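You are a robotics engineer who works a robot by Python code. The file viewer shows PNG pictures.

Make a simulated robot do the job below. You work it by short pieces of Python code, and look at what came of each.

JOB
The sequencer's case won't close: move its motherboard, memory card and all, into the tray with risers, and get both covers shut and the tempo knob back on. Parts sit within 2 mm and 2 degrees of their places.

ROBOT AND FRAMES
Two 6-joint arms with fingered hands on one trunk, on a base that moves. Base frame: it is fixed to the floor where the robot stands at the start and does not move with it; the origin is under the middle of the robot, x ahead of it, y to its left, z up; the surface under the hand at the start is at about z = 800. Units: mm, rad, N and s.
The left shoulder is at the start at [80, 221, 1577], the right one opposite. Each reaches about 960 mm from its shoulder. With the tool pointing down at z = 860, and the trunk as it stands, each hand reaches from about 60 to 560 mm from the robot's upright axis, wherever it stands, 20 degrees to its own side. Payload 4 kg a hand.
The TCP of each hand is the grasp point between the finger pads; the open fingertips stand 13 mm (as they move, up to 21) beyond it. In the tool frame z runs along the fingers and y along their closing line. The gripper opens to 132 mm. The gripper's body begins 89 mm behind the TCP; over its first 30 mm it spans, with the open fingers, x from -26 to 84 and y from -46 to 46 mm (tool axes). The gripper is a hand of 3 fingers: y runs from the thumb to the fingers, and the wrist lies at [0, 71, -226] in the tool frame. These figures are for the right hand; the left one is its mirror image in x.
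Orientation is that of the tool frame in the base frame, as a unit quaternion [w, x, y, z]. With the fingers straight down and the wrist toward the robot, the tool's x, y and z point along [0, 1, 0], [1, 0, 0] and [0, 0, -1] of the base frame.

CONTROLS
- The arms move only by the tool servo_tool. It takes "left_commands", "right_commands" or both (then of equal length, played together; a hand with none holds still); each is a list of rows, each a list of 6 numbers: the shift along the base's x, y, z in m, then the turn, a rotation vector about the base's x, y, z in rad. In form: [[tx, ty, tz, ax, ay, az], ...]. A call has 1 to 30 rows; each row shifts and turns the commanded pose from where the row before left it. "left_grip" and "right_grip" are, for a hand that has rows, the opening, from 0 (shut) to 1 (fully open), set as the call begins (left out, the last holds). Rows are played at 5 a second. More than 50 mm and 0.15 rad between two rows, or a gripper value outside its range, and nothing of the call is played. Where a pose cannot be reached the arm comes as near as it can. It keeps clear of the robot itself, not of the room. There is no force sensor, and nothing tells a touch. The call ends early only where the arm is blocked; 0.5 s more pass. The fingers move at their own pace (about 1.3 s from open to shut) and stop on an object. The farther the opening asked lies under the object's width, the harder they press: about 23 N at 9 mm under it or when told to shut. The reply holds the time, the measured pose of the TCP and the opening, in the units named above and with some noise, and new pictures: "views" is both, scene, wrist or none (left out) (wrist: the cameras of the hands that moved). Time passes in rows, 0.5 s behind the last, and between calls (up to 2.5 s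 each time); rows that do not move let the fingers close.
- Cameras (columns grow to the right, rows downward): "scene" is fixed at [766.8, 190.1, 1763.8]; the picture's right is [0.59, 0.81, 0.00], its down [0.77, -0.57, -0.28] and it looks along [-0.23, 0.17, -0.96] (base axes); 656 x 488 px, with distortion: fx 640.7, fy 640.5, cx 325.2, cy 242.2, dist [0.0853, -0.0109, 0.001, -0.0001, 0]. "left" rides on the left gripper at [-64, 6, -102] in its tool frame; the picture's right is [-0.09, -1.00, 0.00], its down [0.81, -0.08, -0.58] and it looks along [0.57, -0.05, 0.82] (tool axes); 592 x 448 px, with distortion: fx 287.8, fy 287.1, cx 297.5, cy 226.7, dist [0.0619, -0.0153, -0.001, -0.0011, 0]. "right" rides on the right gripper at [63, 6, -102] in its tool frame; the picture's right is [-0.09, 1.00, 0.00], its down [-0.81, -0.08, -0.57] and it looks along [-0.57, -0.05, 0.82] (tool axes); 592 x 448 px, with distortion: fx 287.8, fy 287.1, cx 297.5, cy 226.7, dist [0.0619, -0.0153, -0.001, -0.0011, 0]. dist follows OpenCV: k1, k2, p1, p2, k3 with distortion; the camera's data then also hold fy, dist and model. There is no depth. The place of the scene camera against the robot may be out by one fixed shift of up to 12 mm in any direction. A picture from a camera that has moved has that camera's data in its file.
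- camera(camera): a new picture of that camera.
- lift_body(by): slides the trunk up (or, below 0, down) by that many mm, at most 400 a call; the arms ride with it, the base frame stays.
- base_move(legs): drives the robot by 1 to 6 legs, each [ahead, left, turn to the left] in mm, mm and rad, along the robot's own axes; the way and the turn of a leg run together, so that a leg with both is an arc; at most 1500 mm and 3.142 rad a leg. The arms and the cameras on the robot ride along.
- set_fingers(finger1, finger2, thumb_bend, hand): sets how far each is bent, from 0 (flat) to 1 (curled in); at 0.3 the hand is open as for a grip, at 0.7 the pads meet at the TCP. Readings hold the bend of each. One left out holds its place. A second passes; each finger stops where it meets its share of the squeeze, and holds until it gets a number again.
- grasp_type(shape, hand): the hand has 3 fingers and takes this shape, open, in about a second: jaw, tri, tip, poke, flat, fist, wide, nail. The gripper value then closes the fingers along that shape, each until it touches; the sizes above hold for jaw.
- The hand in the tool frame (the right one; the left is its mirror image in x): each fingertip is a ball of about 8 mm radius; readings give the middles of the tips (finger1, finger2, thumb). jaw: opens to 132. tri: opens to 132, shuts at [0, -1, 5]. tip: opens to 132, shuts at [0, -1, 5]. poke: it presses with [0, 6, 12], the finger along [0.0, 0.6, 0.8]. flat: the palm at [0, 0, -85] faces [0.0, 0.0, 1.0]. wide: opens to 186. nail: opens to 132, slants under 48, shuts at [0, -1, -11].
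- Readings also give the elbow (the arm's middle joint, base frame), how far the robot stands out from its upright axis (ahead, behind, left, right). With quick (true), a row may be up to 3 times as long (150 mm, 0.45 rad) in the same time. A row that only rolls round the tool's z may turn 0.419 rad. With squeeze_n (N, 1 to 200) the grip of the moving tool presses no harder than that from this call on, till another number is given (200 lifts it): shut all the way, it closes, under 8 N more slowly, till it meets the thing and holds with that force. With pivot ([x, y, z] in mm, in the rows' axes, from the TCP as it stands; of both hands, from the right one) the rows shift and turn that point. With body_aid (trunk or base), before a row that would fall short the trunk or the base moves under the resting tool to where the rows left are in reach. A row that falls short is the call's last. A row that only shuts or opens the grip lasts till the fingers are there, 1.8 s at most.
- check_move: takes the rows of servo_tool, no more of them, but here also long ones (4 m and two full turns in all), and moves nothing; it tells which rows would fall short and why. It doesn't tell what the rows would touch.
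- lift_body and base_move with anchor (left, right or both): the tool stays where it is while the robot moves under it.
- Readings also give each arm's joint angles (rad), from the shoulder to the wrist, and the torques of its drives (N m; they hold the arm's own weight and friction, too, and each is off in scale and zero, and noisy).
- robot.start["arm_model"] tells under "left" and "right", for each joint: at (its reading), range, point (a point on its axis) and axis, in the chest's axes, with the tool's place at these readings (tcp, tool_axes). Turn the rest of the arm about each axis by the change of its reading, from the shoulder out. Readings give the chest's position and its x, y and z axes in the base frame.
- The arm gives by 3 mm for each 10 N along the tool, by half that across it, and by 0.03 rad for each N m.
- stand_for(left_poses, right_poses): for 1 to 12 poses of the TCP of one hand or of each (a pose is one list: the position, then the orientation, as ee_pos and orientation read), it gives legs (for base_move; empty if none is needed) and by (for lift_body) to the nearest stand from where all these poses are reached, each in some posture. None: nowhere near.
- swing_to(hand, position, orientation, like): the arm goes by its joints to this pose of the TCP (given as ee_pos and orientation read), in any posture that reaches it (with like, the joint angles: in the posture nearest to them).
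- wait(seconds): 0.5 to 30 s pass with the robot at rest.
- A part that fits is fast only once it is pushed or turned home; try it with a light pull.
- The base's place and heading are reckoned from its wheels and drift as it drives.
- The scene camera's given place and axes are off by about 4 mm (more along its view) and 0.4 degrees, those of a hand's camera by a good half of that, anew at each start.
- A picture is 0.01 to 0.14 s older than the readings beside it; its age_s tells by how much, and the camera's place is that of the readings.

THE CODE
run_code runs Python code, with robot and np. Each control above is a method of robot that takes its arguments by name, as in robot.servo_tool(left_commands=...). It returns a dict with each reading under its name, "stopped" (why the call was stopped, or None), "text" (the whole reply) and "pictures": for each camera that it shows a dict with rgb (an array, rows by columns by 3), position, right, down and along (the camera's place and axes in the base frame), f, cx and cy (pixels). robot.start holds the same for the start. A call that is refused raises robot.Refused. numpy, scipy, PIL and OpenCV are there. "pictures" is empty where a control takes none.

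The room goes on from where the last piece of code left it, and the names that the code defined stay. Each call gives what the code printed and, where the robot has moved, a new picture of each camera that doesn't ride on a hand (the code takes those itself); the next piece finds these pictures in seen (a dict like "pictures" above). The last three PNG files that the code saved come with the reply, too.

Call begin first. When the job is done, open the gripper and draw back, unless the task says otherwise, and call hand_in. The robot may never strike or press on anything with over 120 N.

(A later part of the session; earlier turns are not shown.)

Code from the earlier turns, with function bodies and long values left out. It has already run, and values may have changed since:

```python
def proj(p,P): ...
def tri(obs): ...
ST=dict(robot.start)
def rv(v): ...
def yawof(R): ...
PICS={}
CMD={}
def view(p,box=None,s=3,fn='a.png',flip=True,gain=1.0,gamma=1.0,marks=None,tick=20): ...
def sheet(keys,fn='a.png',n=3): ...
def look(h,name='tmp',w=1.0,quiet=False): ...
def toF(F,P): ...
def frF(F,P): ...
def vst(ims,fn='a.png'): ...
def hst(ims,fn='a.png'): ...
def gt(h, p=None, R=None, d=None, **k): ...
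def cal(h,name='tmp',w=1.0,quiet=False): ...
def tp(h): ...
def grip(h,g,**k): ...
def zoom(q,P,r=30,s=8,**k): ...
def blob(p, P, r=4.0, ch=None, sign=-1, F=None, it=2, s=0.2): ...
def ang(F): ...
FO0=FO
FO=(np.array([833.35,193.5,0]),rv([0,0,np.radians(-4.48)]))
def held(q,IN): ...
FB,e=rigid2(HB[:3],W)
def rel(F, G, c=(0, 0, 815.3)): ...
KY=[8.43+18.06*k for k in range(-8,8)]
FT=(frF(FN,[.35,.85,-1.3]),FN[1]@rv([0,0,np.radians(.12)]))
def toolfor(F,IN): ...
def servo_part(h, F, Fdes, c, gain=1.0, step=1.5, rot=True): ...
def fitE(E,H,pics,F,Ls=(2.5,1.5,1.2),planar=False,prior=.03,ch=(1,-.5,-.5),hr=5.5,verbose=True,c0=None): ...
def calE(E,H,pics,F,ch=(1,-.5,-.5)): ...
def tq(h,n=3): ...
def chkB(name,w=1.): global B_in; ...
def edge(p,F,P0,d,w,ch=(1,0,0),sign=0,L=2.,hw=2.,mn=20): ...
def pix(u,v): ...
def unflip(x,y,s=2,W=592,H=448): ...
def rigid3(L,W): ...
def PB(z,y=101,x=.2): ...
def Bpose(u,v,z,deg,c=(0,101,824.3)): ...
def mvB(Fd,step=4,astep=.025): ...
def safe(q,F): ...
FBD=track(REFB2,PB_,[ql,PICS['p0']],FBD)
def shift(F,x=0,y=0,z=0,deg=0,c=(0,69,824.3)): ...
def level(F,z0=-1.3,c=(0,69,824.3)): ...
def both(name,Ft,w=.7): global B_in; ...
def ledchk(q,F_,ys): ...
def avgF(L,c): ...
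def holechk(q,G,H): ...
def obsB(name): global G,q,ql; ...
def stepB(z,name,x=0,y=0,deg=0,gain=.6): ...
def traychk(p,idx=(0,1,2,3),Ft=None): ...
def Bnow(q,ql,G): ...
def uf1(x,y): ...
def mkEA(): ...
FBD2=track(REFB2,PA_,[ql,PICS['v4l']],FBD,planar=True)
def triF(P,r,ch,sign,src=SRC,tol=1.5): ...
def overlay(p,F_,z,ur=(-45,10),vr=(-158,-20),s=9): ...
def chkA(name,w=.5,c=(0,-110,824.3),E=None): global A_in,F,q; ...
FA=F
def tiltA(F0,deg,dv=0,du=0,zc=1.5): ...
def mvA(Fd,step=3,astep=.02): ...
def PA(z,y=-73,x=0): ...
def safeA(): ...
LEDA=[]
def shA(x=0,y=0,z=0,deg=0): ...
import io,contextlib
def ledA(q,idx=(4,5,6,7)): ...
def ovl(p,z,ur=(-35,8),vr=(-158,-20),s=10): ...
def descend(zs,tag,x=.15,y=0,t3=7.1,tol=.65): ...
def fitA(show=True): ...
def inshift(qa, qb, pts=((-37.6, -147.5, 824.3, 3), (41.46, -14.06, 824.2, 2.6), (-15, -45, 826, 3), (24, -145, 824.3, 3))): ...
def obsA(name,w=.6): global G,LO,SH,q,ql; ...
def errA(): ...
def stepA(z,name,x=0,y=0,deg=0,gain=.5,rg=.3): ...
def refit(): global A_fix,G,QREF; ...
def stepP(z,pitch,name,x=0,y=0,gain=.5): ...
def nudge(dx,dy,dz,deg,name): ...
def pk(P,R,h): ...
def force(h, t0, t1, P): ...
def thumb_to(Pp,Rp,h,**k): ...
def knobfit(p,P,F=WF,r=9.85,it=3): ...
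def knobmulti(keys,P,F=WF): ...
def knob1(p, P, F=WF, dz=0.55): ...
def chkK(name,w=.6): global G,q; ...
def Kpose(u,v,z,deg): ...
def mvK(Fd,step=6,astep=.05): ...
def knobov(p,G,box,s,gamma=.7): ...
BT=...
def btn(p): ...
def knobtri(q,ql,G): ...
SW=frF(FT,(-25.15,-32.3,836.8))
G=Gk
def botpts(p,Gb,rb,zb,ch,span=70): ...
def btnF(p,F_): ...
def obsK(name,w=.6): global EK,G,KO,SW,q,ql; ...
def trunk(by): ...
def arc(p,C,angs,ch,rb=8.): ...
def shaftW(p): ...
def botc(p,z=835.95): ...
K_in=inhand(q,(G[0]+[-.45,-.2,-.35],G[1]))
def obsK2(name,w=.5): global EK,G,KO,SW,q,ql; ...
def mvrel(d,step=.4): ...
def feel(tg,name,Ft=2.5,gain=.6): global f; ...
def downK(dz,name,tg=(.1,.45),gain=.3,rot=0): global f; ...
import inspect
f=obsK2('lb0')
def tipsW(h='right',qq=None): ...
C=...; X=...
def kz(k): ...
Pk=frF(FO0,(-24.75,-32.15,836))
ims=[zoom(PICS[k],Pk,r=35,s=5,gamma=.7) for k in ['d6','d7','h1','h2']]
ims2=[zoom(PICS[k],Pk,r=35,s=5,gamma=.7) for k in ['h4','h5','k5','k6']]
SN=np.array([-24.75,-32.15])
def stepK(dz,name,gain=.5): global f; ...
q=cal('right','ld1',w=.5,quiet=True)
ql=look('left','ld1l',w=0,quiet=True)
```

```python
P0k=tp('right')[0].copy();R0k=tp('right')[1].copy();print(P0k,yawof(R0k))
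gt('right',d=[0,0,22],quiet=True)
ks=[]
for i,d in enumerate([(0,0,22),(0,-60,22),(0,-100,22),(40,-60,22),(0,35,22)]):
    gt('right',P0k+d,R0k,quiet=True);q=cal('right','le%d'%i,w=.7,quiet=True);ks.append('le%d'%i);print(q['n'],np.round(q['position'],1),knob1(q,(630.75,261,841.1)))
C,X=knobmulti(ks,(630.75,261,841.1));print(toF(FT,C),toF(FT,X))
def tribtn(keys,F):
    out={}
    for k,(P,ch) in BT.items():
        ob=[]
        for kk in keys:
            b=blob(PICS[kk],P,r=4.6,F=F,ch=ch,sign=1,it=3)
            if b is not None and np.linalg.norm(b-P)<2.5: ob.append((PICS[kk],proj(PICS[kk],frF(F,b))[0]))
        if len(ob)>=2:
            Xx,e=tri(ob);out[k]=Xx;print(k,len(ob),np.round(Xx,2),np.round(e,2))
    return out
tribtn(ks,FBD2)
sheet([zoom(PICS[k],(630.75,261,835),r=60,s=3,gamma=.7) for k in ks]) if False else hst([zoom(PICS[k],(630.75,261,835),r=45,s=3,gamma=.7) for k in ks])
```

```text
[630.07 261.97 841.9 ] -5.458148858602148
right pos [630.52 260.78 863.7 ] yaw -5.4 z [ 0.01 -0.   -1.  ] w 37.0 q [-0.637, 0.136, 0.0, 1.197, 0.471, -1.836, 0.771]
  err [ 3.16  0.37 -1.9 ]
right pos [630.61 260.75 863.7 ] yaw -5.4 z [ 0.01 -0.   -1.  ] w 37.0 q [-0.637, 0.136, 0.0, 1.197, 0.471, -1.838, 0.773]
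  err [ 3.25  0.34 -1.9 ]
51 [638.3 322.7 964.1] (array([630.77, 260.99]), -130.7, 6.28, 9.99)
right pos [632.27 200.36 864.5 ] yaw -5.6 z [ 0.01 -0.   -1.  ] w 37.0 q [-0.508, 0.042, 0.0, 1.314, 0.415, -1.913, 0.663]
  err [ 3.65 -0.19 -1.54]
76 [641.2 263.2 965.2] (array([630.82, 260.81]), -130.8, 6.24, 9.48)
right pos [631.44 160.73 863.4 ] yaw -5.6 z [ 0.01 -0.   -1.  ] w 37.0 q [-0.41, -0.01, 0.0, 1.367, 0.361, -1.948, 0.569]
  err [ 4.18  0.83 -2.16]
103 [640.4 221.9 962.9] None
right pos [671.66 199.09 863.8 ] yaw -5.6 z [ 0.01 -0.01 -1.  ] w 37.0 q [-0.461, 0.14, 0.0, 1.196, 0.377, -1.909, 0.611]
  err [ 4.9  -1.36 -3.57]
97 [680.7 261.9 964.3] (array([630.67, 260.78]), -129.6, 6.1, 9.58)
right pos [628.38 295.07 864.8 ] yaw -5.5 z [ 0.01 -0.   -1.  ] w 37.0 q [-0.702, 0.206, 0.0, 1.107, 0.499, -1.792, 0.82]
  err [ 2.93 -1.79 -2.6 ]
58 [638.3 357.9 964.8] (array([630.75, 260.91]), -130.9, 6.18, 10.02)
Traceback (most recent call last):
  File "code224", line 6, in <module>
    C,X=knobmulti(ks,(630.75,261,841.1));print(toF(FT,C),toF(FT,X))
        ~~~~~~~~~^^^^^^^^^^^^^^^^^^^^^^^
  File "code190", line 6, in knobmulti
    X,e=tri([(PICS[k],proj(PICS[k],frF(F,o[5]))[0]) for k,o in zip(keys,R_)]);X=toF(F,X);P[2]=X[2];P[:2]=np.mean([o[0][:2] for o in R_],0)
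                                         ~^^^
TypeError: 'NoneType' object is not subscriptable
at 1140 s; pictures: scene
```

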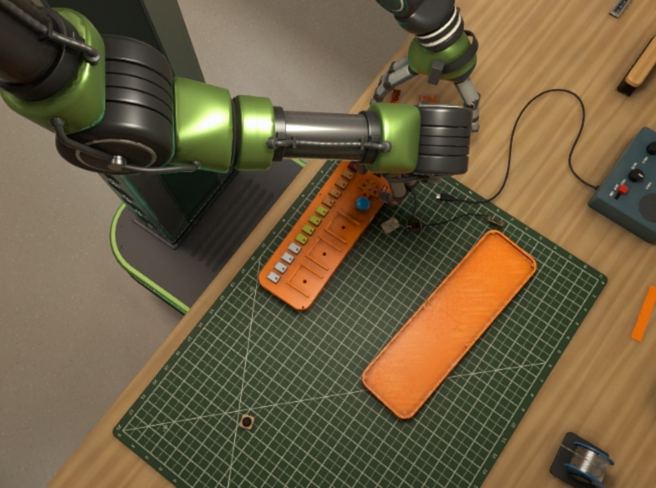

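```python
ks=['ld1','le0','le1','le3','le4']
C,X=knobmulti(ks,(630.75,261,841.1));print(toF(FT,C),toF(FT,X))
def tribtn(keys,F,mx=2.5):
    out={}
    for k,(P,ch) in BT.items():
        ob=[]
        for kk in keys:
            try: b=blob(PICS[kk],P,r=4.6,F=F,ch=ch,sign=1,it=3)
            except Exception: b=None
            if b is not None and np.linalg.norm(b-P)<mx: ob.append((PICS[kk],proj(PICS[kk],frF(F,b))[0]))
        if len(ob)>=2:
            Xx,e=tri(ob);out[k]=Xx;print(k,len(ob),np.round(Xx,2),np.round(e,2))
    return out
tribtn(ks,FBD2)
print('--- original')
for k in ['c5','c6','c7','c8','d4','d5','d6','k0','k1','h0']:
    try: print(k,knob1(PICS[k],frF(FO0,(-24.75,-32.15,843.4))))
    except Exception as e: print(k,'fail')
hst([zoom(PICS[k],(630.75,261,835),r=45,s=3,gamma=.7) for k in ks])
```

```text
mark [626.68 256.07 840.89] centre [630.73 260.83 840.4 ] angle -130.41 r 6.25 [-128.75, -129.29, -131.09, -131.13, -128.6] [9.96, 9.96, 9.45, 9.55, 9.99]
[-24.24 -32.3  841.7 ] [-19.99 -27.71 842.19]
red 3 [622.   278.46 826.04] [[ 0.  -0. ]
 [-0.1  0. ]
 [ 0.  -0. ]]
green 3 [611.31 290.99 826.43] [[-0.1 -0. ]
 [-0.1  0.1]
 [ 0.1 -0. ]]
blue 3 [632.32 292.02 826.55] [[-0.  -0. ]
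 [-0.1  0. ]
 [ 0.1 -0. ]]
white 3 [621.69 291.73 827.09] [[-0.2  0. ]
 [-0.1  0. ]
 [ 0.2 -0.1]]
--- original
c5 (array([806.74, 162.38]), 48.4, 6.27, 9.7)
c6 (array([806.89, 162.66]), 49.2, 5.93, 9.69)
c7 (array([806.69, 162.53]), 47.9, 6.16, 9.76)
c8 (array([806.66, 162.5 ]), 48.5, 6.37, 9.6)
d4 (array([806.78, 162.43]), 49.1, 6.18, 9.57)
d5 (array([806.69, 162.54]), 48.1, 6.18, 9.83)
d6 (array([806.31, 162.42]), 47.9, 6.49, 10.02)
k0 (array([806.78, 162.44]), 49.2, 6.14, 9.85)
k1 (array([806.64, 162.35]), 48.6, 6.29, 9.93)
h0 None
at 1140 s; pictures: a.png
```

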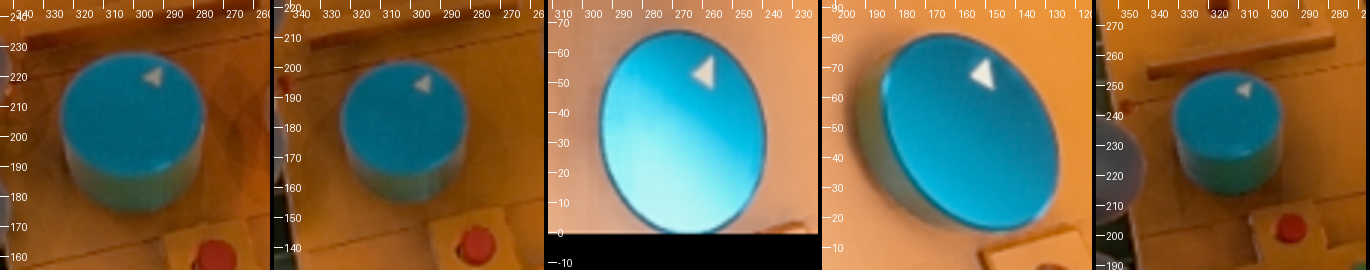

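```python
ko=['c5','c6','c7','c8','k0','k1']
C0,X0=knobmulti(ko,frF(FO0,(-24.75,-32.15,843.4)))
print(rel(FBD2,FT),rel(FBD,FT))
# original board frame: same offset as the covers
Fo_=(FO0[0].copy(),FO0[1].copy())
b0=tribtn(ko+['c9','d4','d5','k5','k6','k7'],Fo_,mx=3)
def triled(keys,F,idx=range(8),mx=2.5):
    out={}
    for i in idx:
        P=LEDA[i];ob=[]
        for kk in keys:
            try: b=blob(PICS[kk],P,r=2.9,F=F,ch=(0,1,0),it=3)
            except Exception: b=None
            if b is not None and np.linalg.norm(b-P)<mx: ob.append((PICS[kk],proj(PICS[kk],frF(F,b))[0]))
        if len(ob)>=3:
            Xx,e=tri(ob);out[i]=Xx;print(i,len(ob),np.round(Xx,2),np.round(np.abs(e).max(),2))
    return out
print('orig LEDs');l0_=triled(ko+['c9','k5','k6','k7'],Fo_)
print('now');l1_=triled(ks+['le2'],FBD2)
```

```text
mark [810.83 167.15 843.34] centre [806.73 162.48 842.9 ] angle 48.79 r 6.21 [46.21, 50.47, 49.86, 48.02, 50.59, 50.21] [9.67, 9.66, 9.74, 9.58, 9.81, 9.88]
(array([-0.23,  0.09, -0.06]), array([0.04, 0.08, 0.12])) (array([-0.62,  0.23, -0.05]), array([0.04, 0.08, 0.27]))
red 8 [813.53 143.5  829.62] [[-0.  -0.3]
 [-0.1  0.2]
 [ 0.3  0. ]
 [ 0.7 -0.3]
 [-0.3  0.4]
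 [ 0.4 -0.1]
 [-0.1  0.1]
 [-1.5 -0.4]]
green 9 [822.85 130.27 828.06] [[-0.4 -0.2]
 [-0.1 -0.2]
 [ 0.2  0.1]
 [ 0.3  0.1]
 [ 0.3  0.3]
 [ 0.  -0.3]
 [-0.1 -0.1]
 [-0.1  0. ]
 [-1.8  0.4]]
blue 9 [801.99 131.67 827.8 ] [[ 0.1 -0.2]
 [ 0.  -0.1]
 [ 0.1  0.2]
 [ 0.4  0.4]
 [ 0.2  0.4]
 [ 0.  -0.4]
 [ 0.1 -0.3]
 [-0.5  0.5]
 [-2.  -0.4]]
white 9 [812.43 130.84 828.38] [[-0.5 -0.3]
 [-0.  -0.2]
 [ 0.2 -0. ]
 [ 0.4  0.3]
 [ 0.3  0.6]
 [-0.  -0.4]
 [-0.1 -0.1]
 [-0.   0.1]
 [-1.8  0.2]]
orig LEDs
0 3 [843.88  56.44 828.09] 1.3
1 3 [844.    74.73 828.83] 0.4
2 5 [845.81  92.56 829.29] 1.3
3 5 [847.1  110.58 829.29] 2.1
4 7 [847.64 128.66 829.76] 1.9
5 7 [848.74 146.74 829.72] 1.0
6 7 [849.91 164.72 829.65] 0.9
7 6 [851.15 182.65 829.59] 1.8
now
5 4 [587.35 271.76 828.55] 0.1
6 3 [588.13 253.74 828.46] 0.1
7 4 [588.83 235.7  828.25] 0.2
at 1140 s; pictures: none, as the robot has not moved
```

```python
print(robot.start['arm_model']['right']['range'])
KW=np.array([630.75,260.9,840.9])
# grip pose: knob top 3 mm lower in the hand than before
def kpose(yaw,dz=3.):
    R=rv([0,0,np.radians(yaw-yawof(R0k))])@R0k
    z=R[:,2];a=np.cross(z,[0,0,-1.]);R=rv(a)@R
    return KW+[0,0,dz]-R@(K_in[0]+K_in[1]@np.array([0.05,-.3,0])),R
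Pg,Rg=kpose(-8)
print(Pg,yawof(Rg))
gt('right',Pg+[0,0,20],Rg,quiet=True);q=cal('right','lf0',w=.5,quiet=True)
gt('right',Pg+[0,0,6],Rg,quiet=True);q=cal('right','lf1',w=.5,quiet=True)
gt('right',Pg,Rg,quiet=True);q=cal('right','lf2',w=.5,quiet=True)
print(q['tcpv']-Pg,yawof(q['Rv']),tipsW(),ST['right_joint angles'])
zoom(q,KW,r=80,s=4,gamma=.7).save('a.png')
```

```text
[[-1.8675, 1.8675], [-1.15192, 2.16421], [0.0, 0.0], [0.03491, 2.56563], [-2.86234, 2.86234], [-2.00713, 2.00713], [-3.00197, 3.00197]]
[629.38 261.61 842.11] -8.000720152835846
right pos [630.4  257.14 862.9 ] yaw -7.6 z [ 0.    0.01 -1.  ] w 37.0 q [-0.621, 0.133, 0.0, 1.197, 0.494, -1.829, 0.789]
  err [ 4.08 -4.24 -2.45]
right pos [629.57 260.77 848.5 ] yaw -8.1 z [ 0. -0. -1.] w 37.0 q [-0.63, 0.15, 0.0, 1.131, 0.487, -1.778, 0.782]
  err [ 3.7  -2.17 -1.49]
right pos [629.19 260.26 842.6 ] yaw -8.1 z [-0.  0. -1.] w 37.0 q [-0.625, 0.159, 0.0, 1.098, 0.49, -1.763, 0.764]
  err [ 2.78 -2.99 -0.82]
[-0.61 -0.35  0.38] -8.083060345471326 [[655.85 269.25 837.03]
 [653.1  245.6  837.78]
 [601.58 264.73 838.47]] [-0.625, 0.159, 0.0, 1.098, 0.49, -1.763, 0.764]
at 1143 s; pictures: scene, a.png
```

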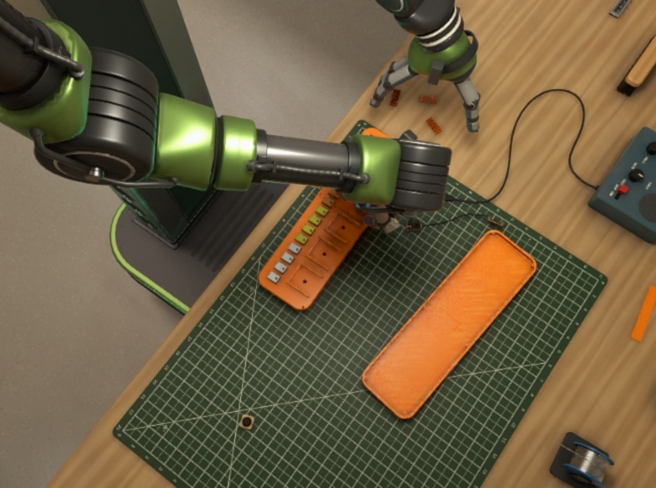

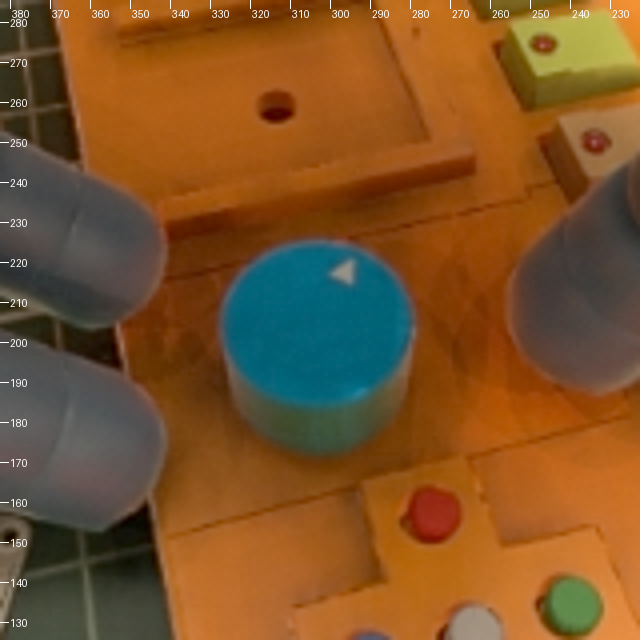

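```python
mvrel([.6,.35,-1.5],step=.5);q=cal('right','lf3',w=.5,quiet=True);print(q['tcpv']-Pg)
t0=tq('right',3)
grip('right',.16,squeeze_n=5);q=cal('right','lf4',w=.5,quiet=True);print(knob1(q,KW),toF(FT,shaftW(q))[:2])
grip('right',0,squeeze_n=5);q=cal('right','lf5',w=.5,quiet=True);print(knob1(q,KW),toF(FT,shaftW(q))[:2])
grip('right',0,squeeze_n=22);q=cal('right','lf6',w=.8,quiet=True);print(knob1(q,KW),toF(FT,shaftW(q))[:2],tipsW())
print(force('right',t0,tq('right',2),KW))
ql=look('left','lf6l',w=0,quiet=True)
hst([zoom(q,KW,r=70,s=4,gamma=.7),zoom(ql,KW,r=45,s=6,gamma=.7)])
```

```text
[-0.02  2.49 -2.48]
right w 20.5 [[11.1, 18.0, 3.9], [-11.9, 19.0, 5.4], [0.1, -19.0, 5.4]] [0.64, 0.64, 0.64] t 1147.7
(array([630.66, 260.81]), -130.5, 6.28, 10.0) [-24.35 -32.19]
right w 13.4 [[12.0, 12.1, 5.4], [-12.1, 15.2, 4.8], [0.5, -14.7, 4.3]] [0.68, 0.65, 0.66] t 1149.4
(array([630.61, 260.47]), -127.6, 6.22, 9.93) [-24.4  -32.02]
right w 12.5 [[12.0, 8.6, 3.8], [-11.9, 15.1, 4.8], [-0.7, -12.5, 2.9]] [0.7, 0.66, 0.66] t 1150.7
(array([631.26, 259.76]), -128.9, 6.14, 9.88) [-25.11 -31.4 ] [[639.58 274.77 835.13]
 [642.64 250.2  834.09]
 [616.9  265.18 836.02]]
[-0.12 -0.14 -1.75]
at 1152 s; pictures: scene, a.png
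```

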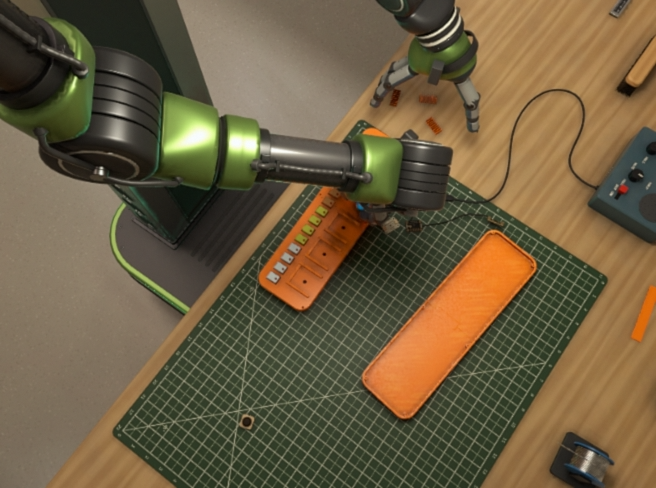

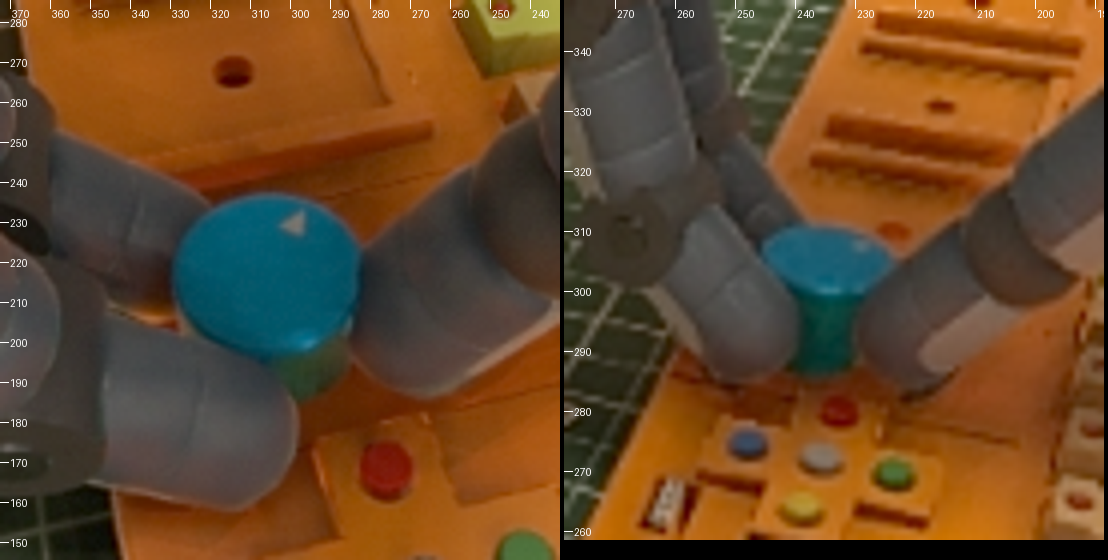

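```python
Cz=kz('lf6');print(Cz)
ztop=Cz[2]+.55-.35
o=knob1(q,(631.2,259.8,ztop));print(o)
K_old=K_in
Rk=rv([0,0,np.radians(o[1])])   # x axis along the mark
K_in=(q['Rv'].T@(np.r_[o[0],ztop]-q['tcpv']),q['Rv'].T@Rk)
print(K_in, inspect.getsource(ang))
f=obsK2('lg0')
```

```text
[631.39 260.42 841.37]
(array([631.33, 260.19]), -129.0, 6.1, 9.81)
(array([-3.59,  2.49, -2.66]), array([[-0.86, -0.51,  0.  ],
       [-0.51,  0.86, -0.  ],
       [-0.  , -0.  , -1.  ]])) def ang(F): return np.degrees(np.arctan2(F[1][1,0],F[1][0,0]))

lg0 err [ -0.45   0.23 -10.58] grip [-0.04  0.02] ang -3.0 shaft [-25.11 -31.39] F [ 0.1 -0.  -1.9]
at 1154 s; pictures: scene
```

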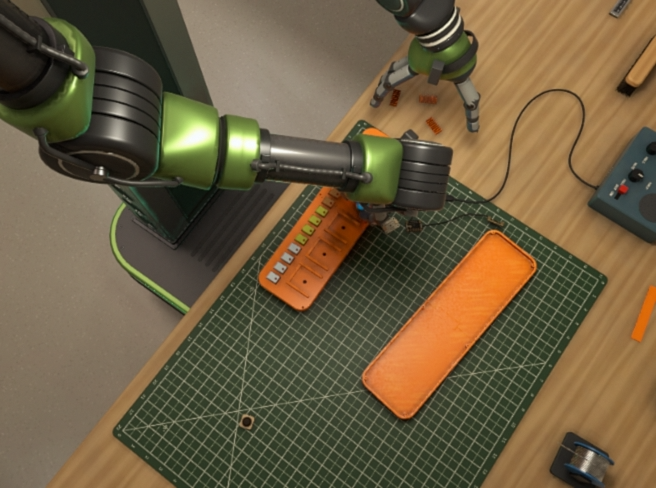

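```python
t0b=t0;t0=tq('right',3)
def stepK2(dz,name,rot=0,gain=.6,lim=.5):
    global f
    e=SN-toF(FT,SW)[:2];d=np.clip(FT[1][:2,:2]@e*gain,-lim,lim)
    Fd=(G[0]+np.r_[d,dz],rv([0,0,np.radians(rot)])@G[1])
    with contextlib.redirect_stdout(io.StringIO()): servo_part('right',G,Fd,np.zeros(3),step=.5)
    f=obsK2(name)
    print('     hand z %.2f cmd %.2f'%(G[0][2],CMD['right'][0][2]),'w',ST['right_grip_width'],'btnL',np.round(np.mean([b for b in btn(ql) if b],0),2))
stepK2(0,'lg1',rot=1.5)
stepK2(0,'lg2',rot=1.5)
```

```text
lg1 err [ -0.01   0.38 -10.04] grip [-0.16 -0.08] ang -2.5 shaft [-23.92 -33.14] F [ 0.2  0.1 -0.2]
     hand z 841.93 cmd 841.92 w 11.5 btnL [ 1.1  -0.37]
lg2 err [ -0.49   0.11 -10.75] grip [-0.21 -0.  ] ang -0.8 shaft [-25.18 -31.24] F [-0.1  0.6  2.2]
     hand z 841.34 cmd 841.92 w 11.6 btnL [0.07 0.72]
at 1160 s; pictures: scene
```

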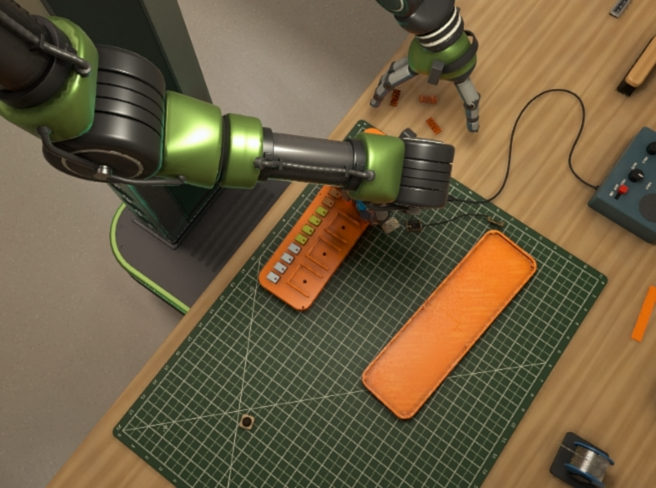

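```python
t0=t0b
def stepK3(dz,name,dxy=(0,0)):
    global f
    mvrel(np.r_[dxy,dz],step=.5);f=obsK2(name)
    bl=np.mean([b for b in btn(ql) if b],0);br=np.mean([b for b in btn(q) if b],0)
    print('     hand z %.2f cmd %.2f'%(G[0][2],CMD['right'][0][2]),'w',ST['right_grip_width'],'btnR',np.round(br,2),'L-R',np.round(bl-br,2),'tips',np.round(tipsW()[:,2],1))
stepK3(-.5,'lh0',(-.15,.35))
stepK3(-1.0,'lh1',(0,.15))
for i in range(4):
    if f[2]>15: break
    stepK3(-1.5,'lh%d'%(i+2))
hst([zoom(q,KW,r=70,s=4,gamma=.7),zoom(ql,KW,r=45,s=6,gamma=.7)])
```

```text
lh0 err [ -0.45   0.33 -10.56] grip [-0.35 -0.08] ang -1.7 shaft [-25.38 -32.3 ] F [-0.2 -0.4 -1.1]
     hand z 841.41 cmd 841.42 w 11.0 btnR [-0.28  0.03] L-R [ 0.02 -0.17] tips [833.6 833.8 835.9]
lh1 err [ -0.33   0.32 -10.74] grip [-0.51 -0.19] ang -1.1 shaft [-24.26 -32.44] F [-0.2  0.2  0.4]
     hand z 841.04 cmd 840.42 w 11.0 btnR [ 0.84 -0.11] L-R [ 0.06 -0.26] tips [833.3 833.5 835.5]
lh2 err [ -0.32   0.5  -10.27] grip [-0.49 -0.96] ang -1.6 shaft [-24.47 -32.56] F [-1.1 -0.2  3.2]
     hand z 840.29 cmd 838.92 w 11.9 btnR [ 0.63 -0.23] L-R [ 0.05 -0.26] tips [833.7 832.7 834.8]
lh3 err [ -0.34   0.47 -10.48] grip [-0.36 -0.84] ang -0.8 shaft [-24.5  -32.56] F [0.2 0.4 4.2]
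     hand z 840.27 cmd 837.42 w 11.9 btnR [ 0.6  -0.23] L-R [ 0.06 -0.23] tips [833.7 832.7 834.7]
lh4 err [ -0.35   0.57 -10.27] grip [-0.44 -1.16] ang -0.8 shaft [-24.5  -32.56] F [-0.8 -1.   6.4]
     hand z 839.96 cmd 835.92 w 12.0 btnR [ 0.6  -0.23] L-R [ 0.05 -0.21] tips [832.5 832.4 834.4]
lh5 err [ -0.35   0.55 -10.33] grip [-0.53 -1.35] ang -0.6 shaft [-24.65 -32.6 ] F [-2.3 -0.2  9.7]
     hand z 839.60 cmd 834.42 w 11.6 btnR [ 0.44 -0.27] L-R [ 0.11 -0.25] tips [832.1 832.  834. ]
at 1171 s; pictures: scene, a.png
```

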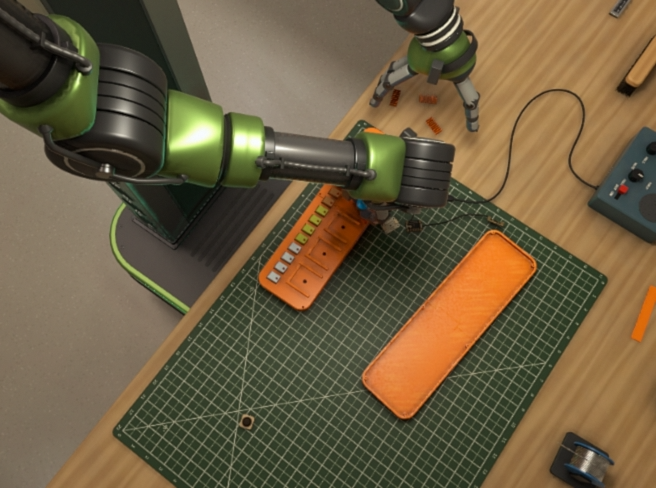

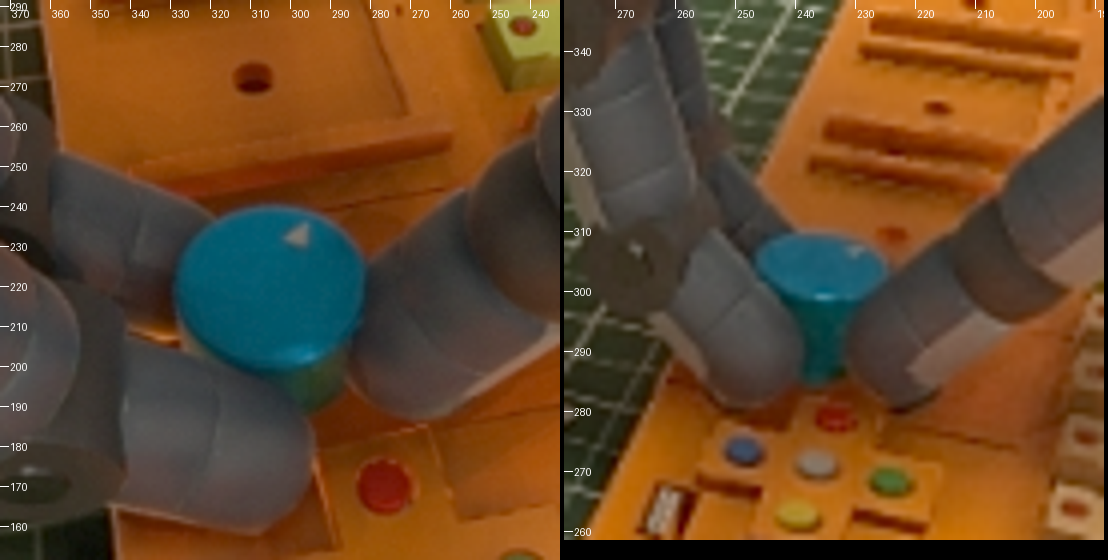

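```python
stepK3(+3,'li0')
stepK3(+2,'li1')
stepK3(+1,'li2')
stepK3(+1,'li3')
hst([zoom(PICS['li0l'],KW-[0,0,15],r=50,s=6,gamma=.7),zoom(ql,KW-[0,0,15],r=50,s=6,gamma=.7)])
```

```text
li0 err [ -0.35   0.58 -10.22] grip [-0.36 -1.19] ang -0.6 shaft [-24.97 -32.56] F [-1.1 -0.1  4.4]
     hand z 839.97 cmd 837.42 w 11.9 btnR [ 0.12 -0.22] L-R [ 0.09 -0.28] tips [832.8 832.4 834.3]
li1 err [ -0.39   0.47 -10.29] grip [-0.16 -1.05] ang -1.7 shaft [-25.   -32.51] F [-0.9 -0.3  1.9]
     hand z 840.12 cmd 839.42 w 12.8 btnR [ 0.1  -0.18] L-R [ 0.1  -0.22] tips [832.6 833.6 834.4]
li2 err [ -0.37   0.46 -10.38] grip [-0.04 -0.84] ang -1.1 shaft [-25.15 -32.45] F [-0.4 -0.3 -1.3]
     hand z 840.37 cmd 840.42 w 12.8 btnR [-0.05 -0.12] L-R [ 0.07 -0.25] tips [833.  833.9 834.7]
li3 err [ -0.48   0.33 -10.3 ] grip [ 0.03 -0.85] ang -1.8 shaft [-24.88 -32.05] F [ 0.4 -0.  -1.4]
     hand z 840.42 cmd 841.42 w 12.8 btnR [0.22 0.28] L-R [ 0.12 -0.22] tips [833.1 833.9 834.7]
at 1178 s; pictures: scene, a.png
```

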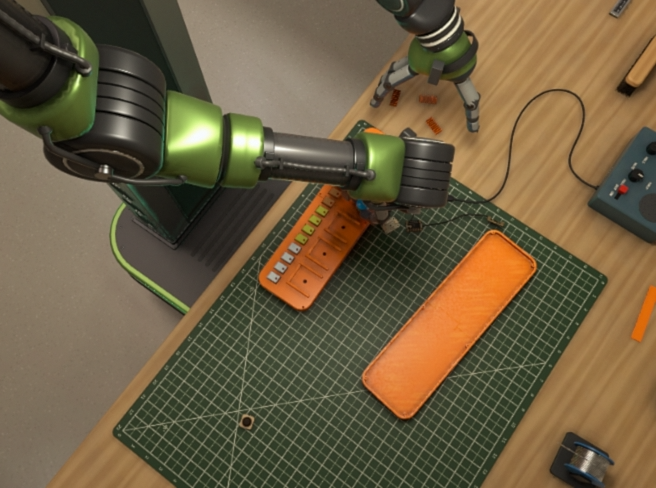

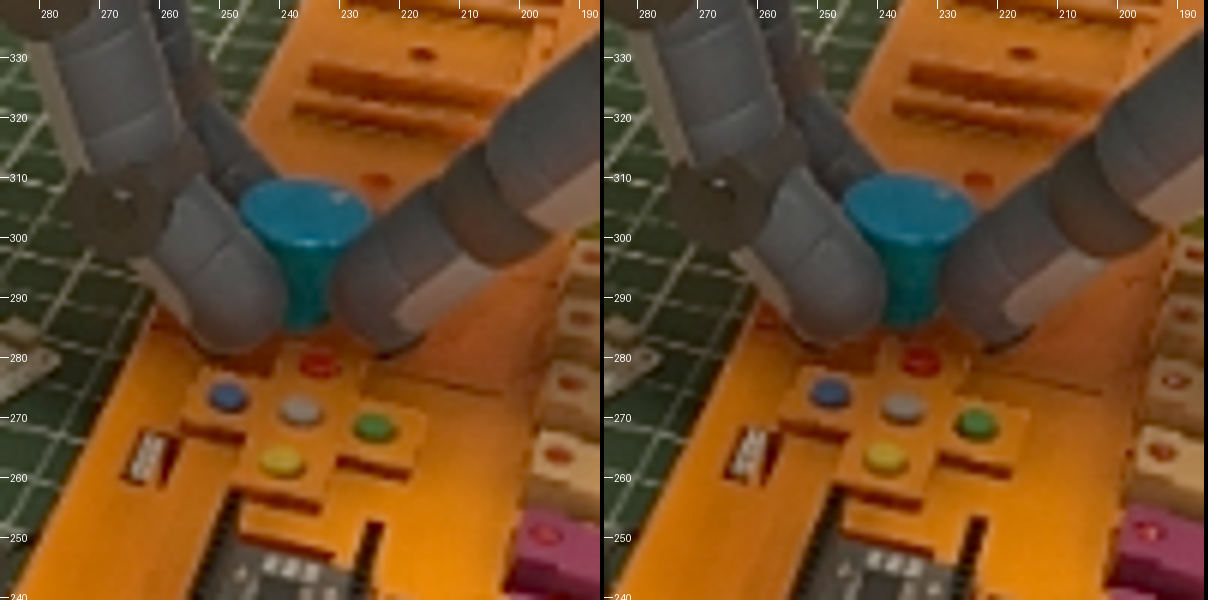

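```python
stepK3(+1,'li4')
print(kz('li2'),kz('li3'),kz('li4'))
hst([zoom(PICS['li2l'],KW-[0,0,15],r=50,s=6,gamma=.7),zoom(ql,KW-[0,0,15],r=50,s=6,gamma=.7)])
```

```text
li4 err [-0.4   0.78 -8.73] grip [-0.03 -0.85] ang -2.1 shaft [-25.75 -31.85] F [-0.1 -0.5 -1.8]
     hand z 842.00 cmd 842.42 w 12.8 btnR [-0.65  0.49] L-R [-0.38  2.18] tips [834.6 835.5 836.3]
[631.44 261.3  840.81] [631.15 260.55 840.56] [632.1  261.04 842.51]
at 1180 s; pictures: scene, a.png
```

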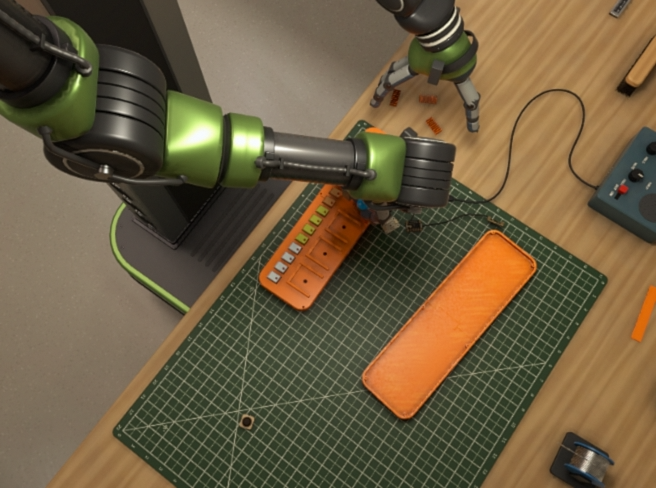

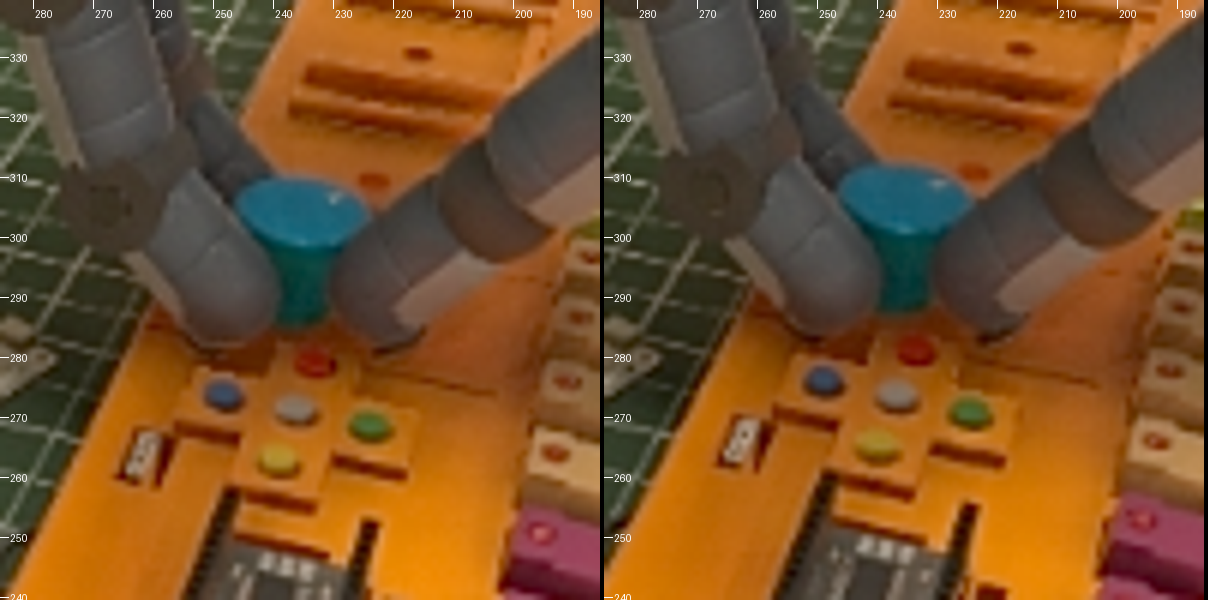

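```python
stepK3(-1.0,'li5',(-.4,0))
stepK3(-1.0,'li6',(0,0))
```

```text
li5 err [-0.4   0.71 -8.96] grip [-0.01 -0.88] ang -2.2 shaft [-24.92 -31.93] F [-0.1 -0.1 -2.3]
     hand z 841.72 cmd 841.42 w 12.8 btnR [0.18 0.41] L-R [-0.33  1.76] tips [834.4 835.3 836. ]
li6 err [-0.52  0.46 -9.75] grip [-0.01 -0.88] ang -2.2 shaft [-25.33 -32.17] F [ 0.   0.  -1.7]
     hand z 840.93 cmd 840.42 w 12.8 btnR [-0.23  0.16] L-R [-0.05  0.35] tips [833.6 834.4 835.2]
at 1184 s; pictures: scene
```

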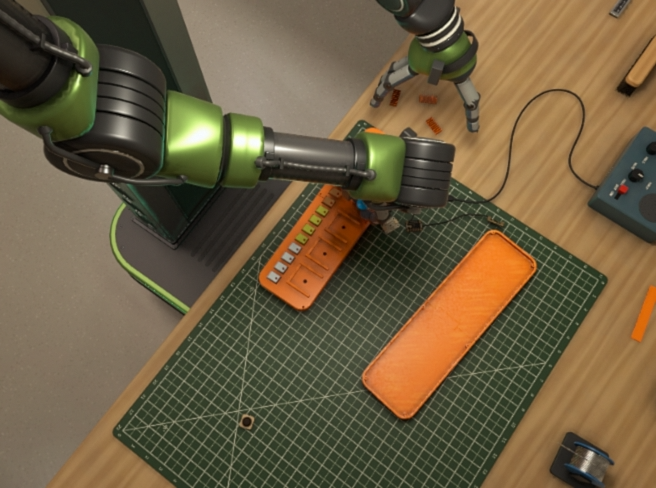

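```python
stepK3(-.8,'li7',(-.25,0))
stepK3(-.8,'li8',(0,0))
print(ledA(q),ledchk(q,FBD,KY[9:15]),ledchk(ql,FBD,KY[9:15]))
view(ql,s=2,gamma=.7,fn='b.png');view(q,s=2,gamma=.7,fn='a.png')
```

```text
li7 err [ -0.52   0.34 -10.35] grip [-0.04 -0.91] ang -1.5 shaft [-25.39 -32.25] F [-0.2 -0.  -0.8]
     hand z 840.28 cmd 839.62 w 12.8 btnR [-0.29  0.08] L-R [ 0.13 -0.24] tips [832.9 833.8 834.6]
li8 err [ -0.52   0.34 -10.38] grip [-0.03 -0.89] ang -1.5 shaft [-25.39 -32.24] F [ 0.  -0.  -0.7]
     hand z 840.28 cmd 838.82 w 12.8 btnR [-0.29  0.09] L-R [ 0.14 -0.27] tips [832.9 833.8 834.6]
[[-0.12, 0.57], [-0.13, 0.66], None, None] [[0.16, 0.42], [0.27, 0.46], [0.4, 0.33], [0.59, 0.32], [0.58, 0.31], [0.81, 0.23]] [None, None, None, [-1.87, -0.03], [3.34, 1.4], [-1.63, 0.77]]
at 1187 s; pictures: scene, b.png, a.png
```

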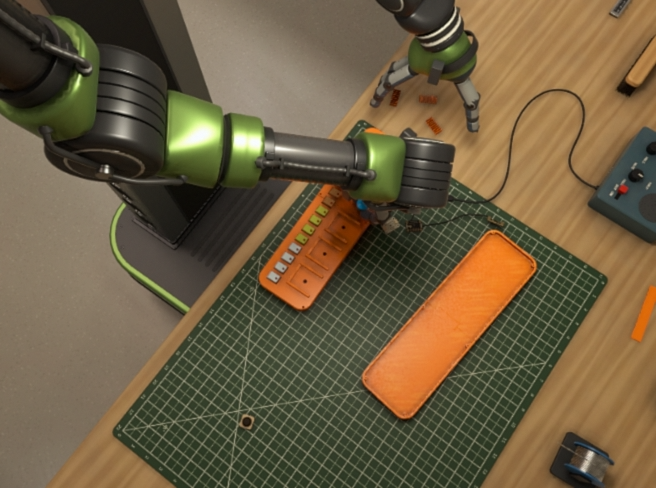

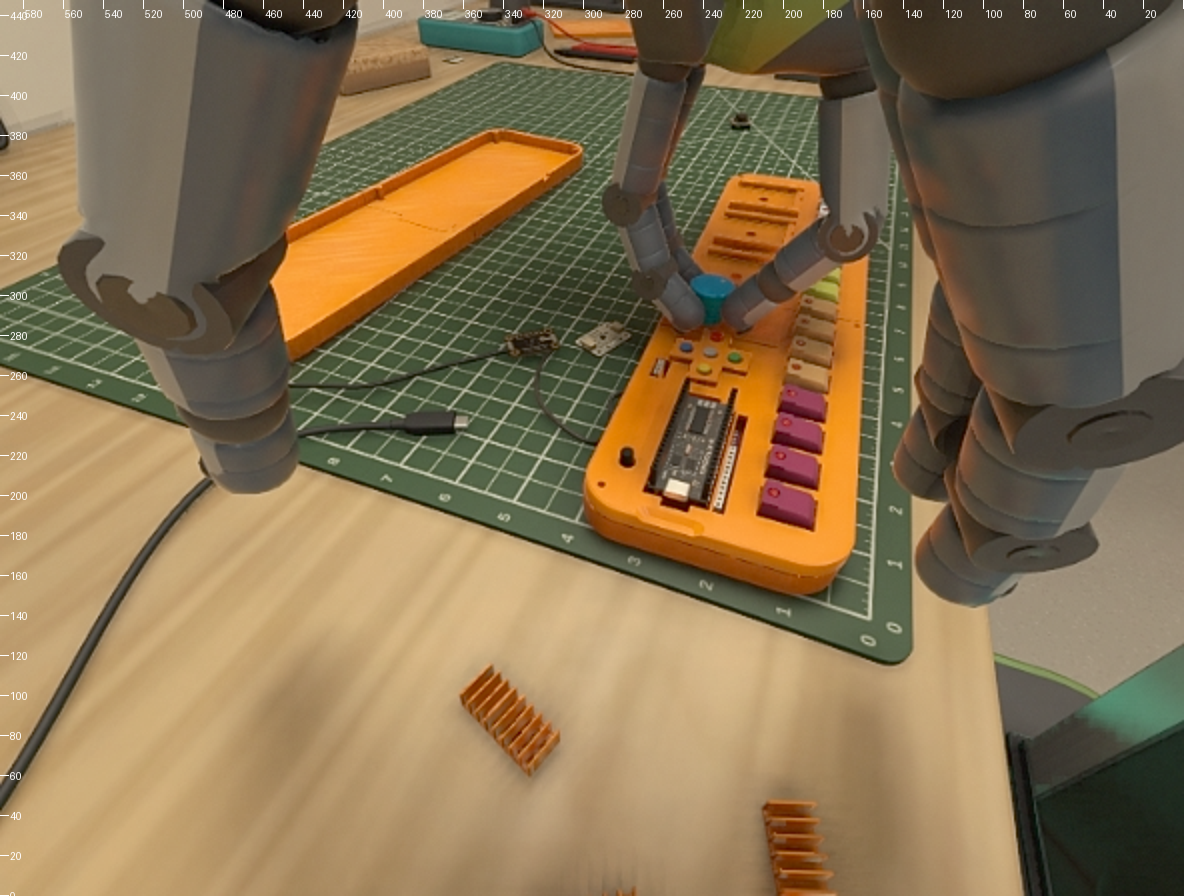

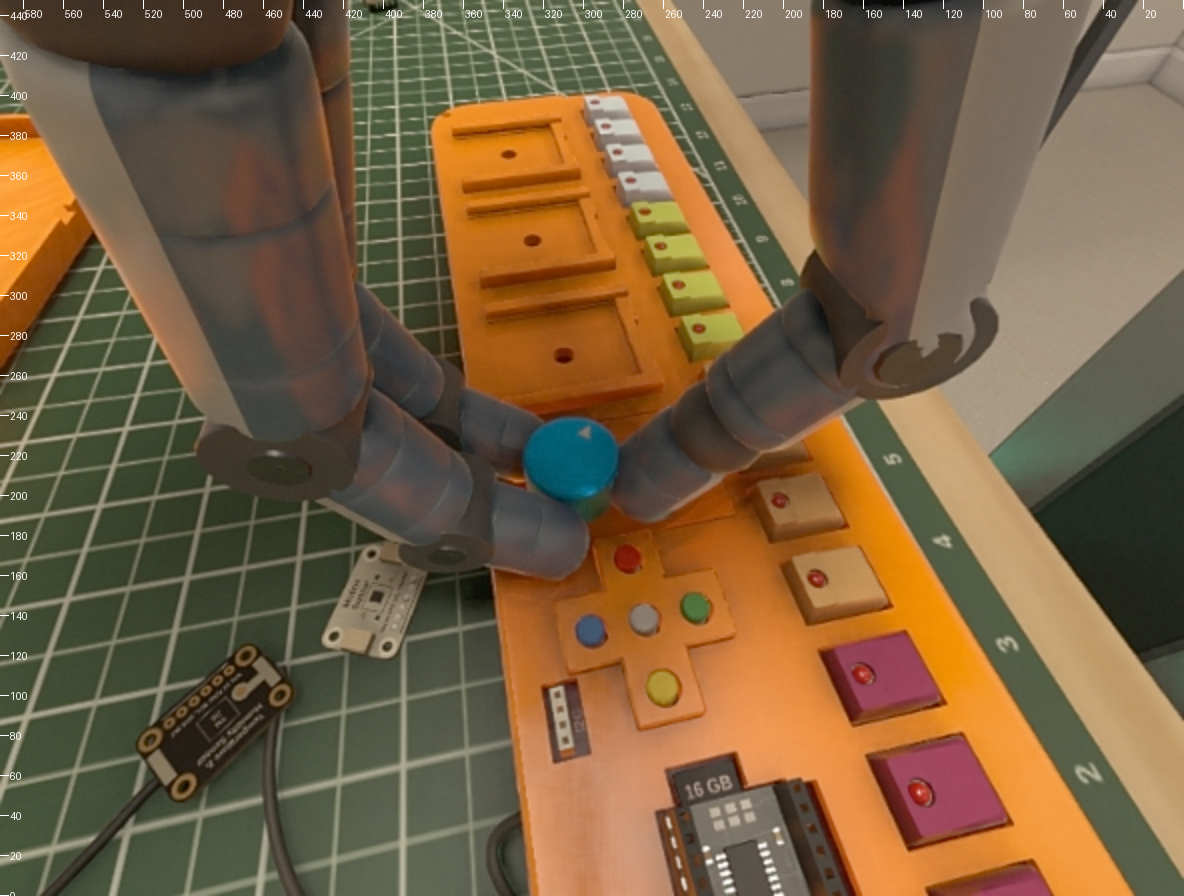

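```python
grip('right',0,squeeze_n=8);f=obsK2('lj0');print(kz('lj0'))
grip('right',0,squeeze_n=2);f=obsK2('lj1');print(kz('lj1'))
grip('right',.3,squeeze_n=2)
q=cal('right','lj2',w=.5,quiet=True);ql=look('left','lj2l',w=0,quiet=True);print(knob1(q,(631.5,261,840.9)),toF(FT,shaftW(q))[:2],kz('lj2'),tipsW())
hst([zoom(q,KW,r=70,s=4,gamma=.7),zoom(ql,KW,r=45,s=6,gamma=.7)])
```

```text
right w 11.3 [[12.0, 9.0, 4.7], [-12.2, 14.4, 5.1], [-0.1, -12.7, 3.1]] [0.7, 0.66, 0.67] t 1188.9
lj0 err [ -0.46   0.41 -10.34] grip [-0.14 -0.97] ang -1.9 shaft [-25.41 -32.22] F [-0.3 -0.4  3.1]
[631.63 260.8  840.5 ]
right w 12.8 [[12.5, 9.1, 5.6], [-12.5, 15.6, 5.6], [0.0, -14.0, 3.3]] [0.69, 0.66, 0.66] t 1190.7
lj1 err [ -0.43   0.35 -10.47] grip [-0.33 -0.69] ang -1.6 shaft [-25.41 -32.25] F [ 0.  -0.5  3.7]
[631.63 260.85 840.53]
right w 40.3 [[12.2, 28.4, 5.1], [-12.0, 28.5, 4.8], [-0.4, -31.2, 4.8]] [0.58, 0.58, 0.58] t 1194.1
(array([631.1 , 261.27]), -126.2, 6.23, 10.02) [-24.67 -32.6 ] [631.02 261.21 840.32] [[657.96 274.59 832.81]
 [655.86 250.49 833.11]
 [599.31 267.81 833.38]]
at 1195 s; pictures: scene, a.png
```

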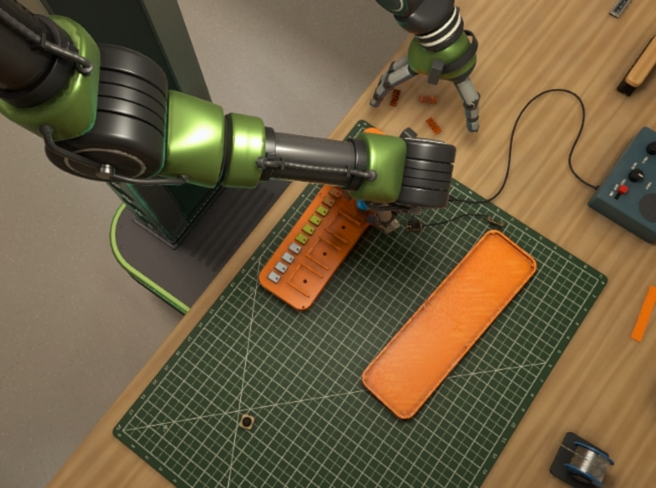

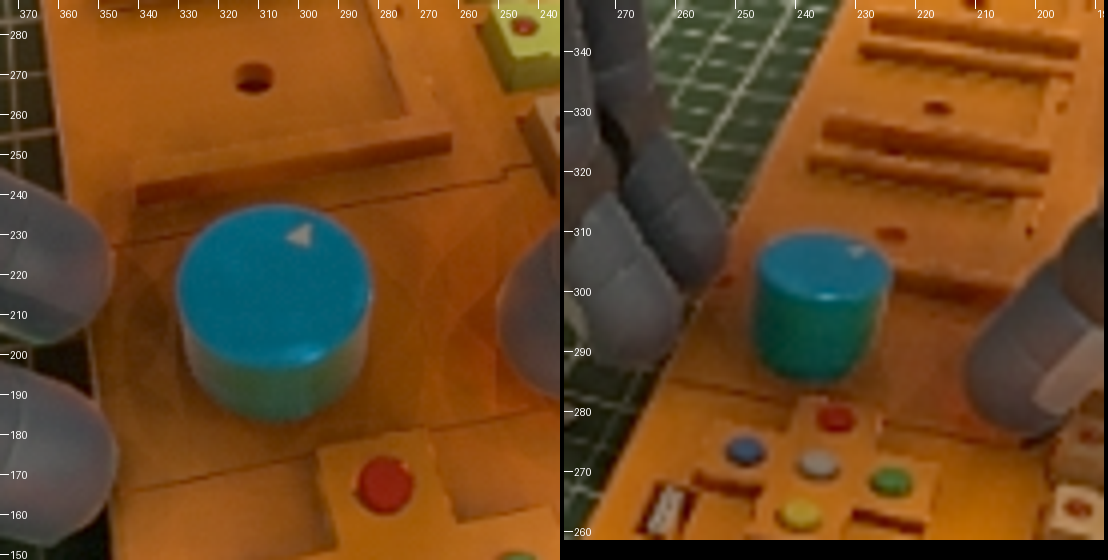

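```python
Pk0=frF(FO0,(-24.75,-32.15,843.4))
for k in ['k1','k2','k3','k4_0','k4_1','k4_2']:
    p=PICS[k]
    bs=[]
    for kk,(P,ch) in BT.items():
        b=blob(p,P,r=4.6,F=FO0,ch=ch,sign=1,it=3);bs.append(None if b is None else np.round((b-P)[:2],2).tolist())
    o=knob1(p,Pk0+[0,0,max(0,p['tcpv'][2]-PICS['k3']['tcpv'][2])*(k[:2]=='k4')])
    print(k,'read',np.round(p['tcp'],1),'vis',np.round(p['tcpv'],2),o,bs)
hst([zoom(PICS[k],Pk0-[0,0,8],r=60,s=3,gamma=.7) for k in ['k2','k3','k4_0','k4_1']])
```

```text
k1 read [808.1 160.8 854.6] vis [808.27 161.18 853.85] (array([806.64, 162.35]), 48.6, 6.29, 9.93) [[0.26, 0.44], [0.21, -0.03], [0.44, 0.06], [0.23, 0.11]]
k2 read [808.2 162.8 843. ] vis [809.46 162.24 841.46] (array([806.82, 162.51]), 48.6, 6.29, 9.92) [[0.99, 0.1], [0.44, 0.19], [0.7, 0.24], [0.56, 0.37]]
k3 read [808.3 163.  842.7] vis [809.51 162.48 841.13] (array([806.79, 162.57]), 46.6, 6.29, 9.87) [[0.46, 0.07], [0.51, 0.16], [0.81, 0.29], [0.65, 0.36]]
k4_0 read [806.9 163.8 841.7] vis [808.59 162.69 841.46] (array([806.05, 162.46]), 46.7, 6.23, 9.83) [[-0.4, 0.13], [-0.74, -0.04], [-0.45, 0.38], [-0.65, 0.3]]
k4_1 read [808.1 162.8 845.6] vis [808.9  163.19 845.69] (array([805.37, 163.52]), 49.7, 6.24, 9.89) [[-0.25, 0.55], [-0.83, -0.05], [-0.56, 0.5], [-0.8, 0.32]]
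k4_2 read [807.4 164.2 849.7] vis [808.89 163.23 848.53] (array([806.09, 163.21]), 48.5, 6.38, 9.93) [[-0.13, 0.54], [-0.73, -0.11], [-0.44, 0.49], [-0.65, 0.24]]
at 1195 s; pictures: a.png
```

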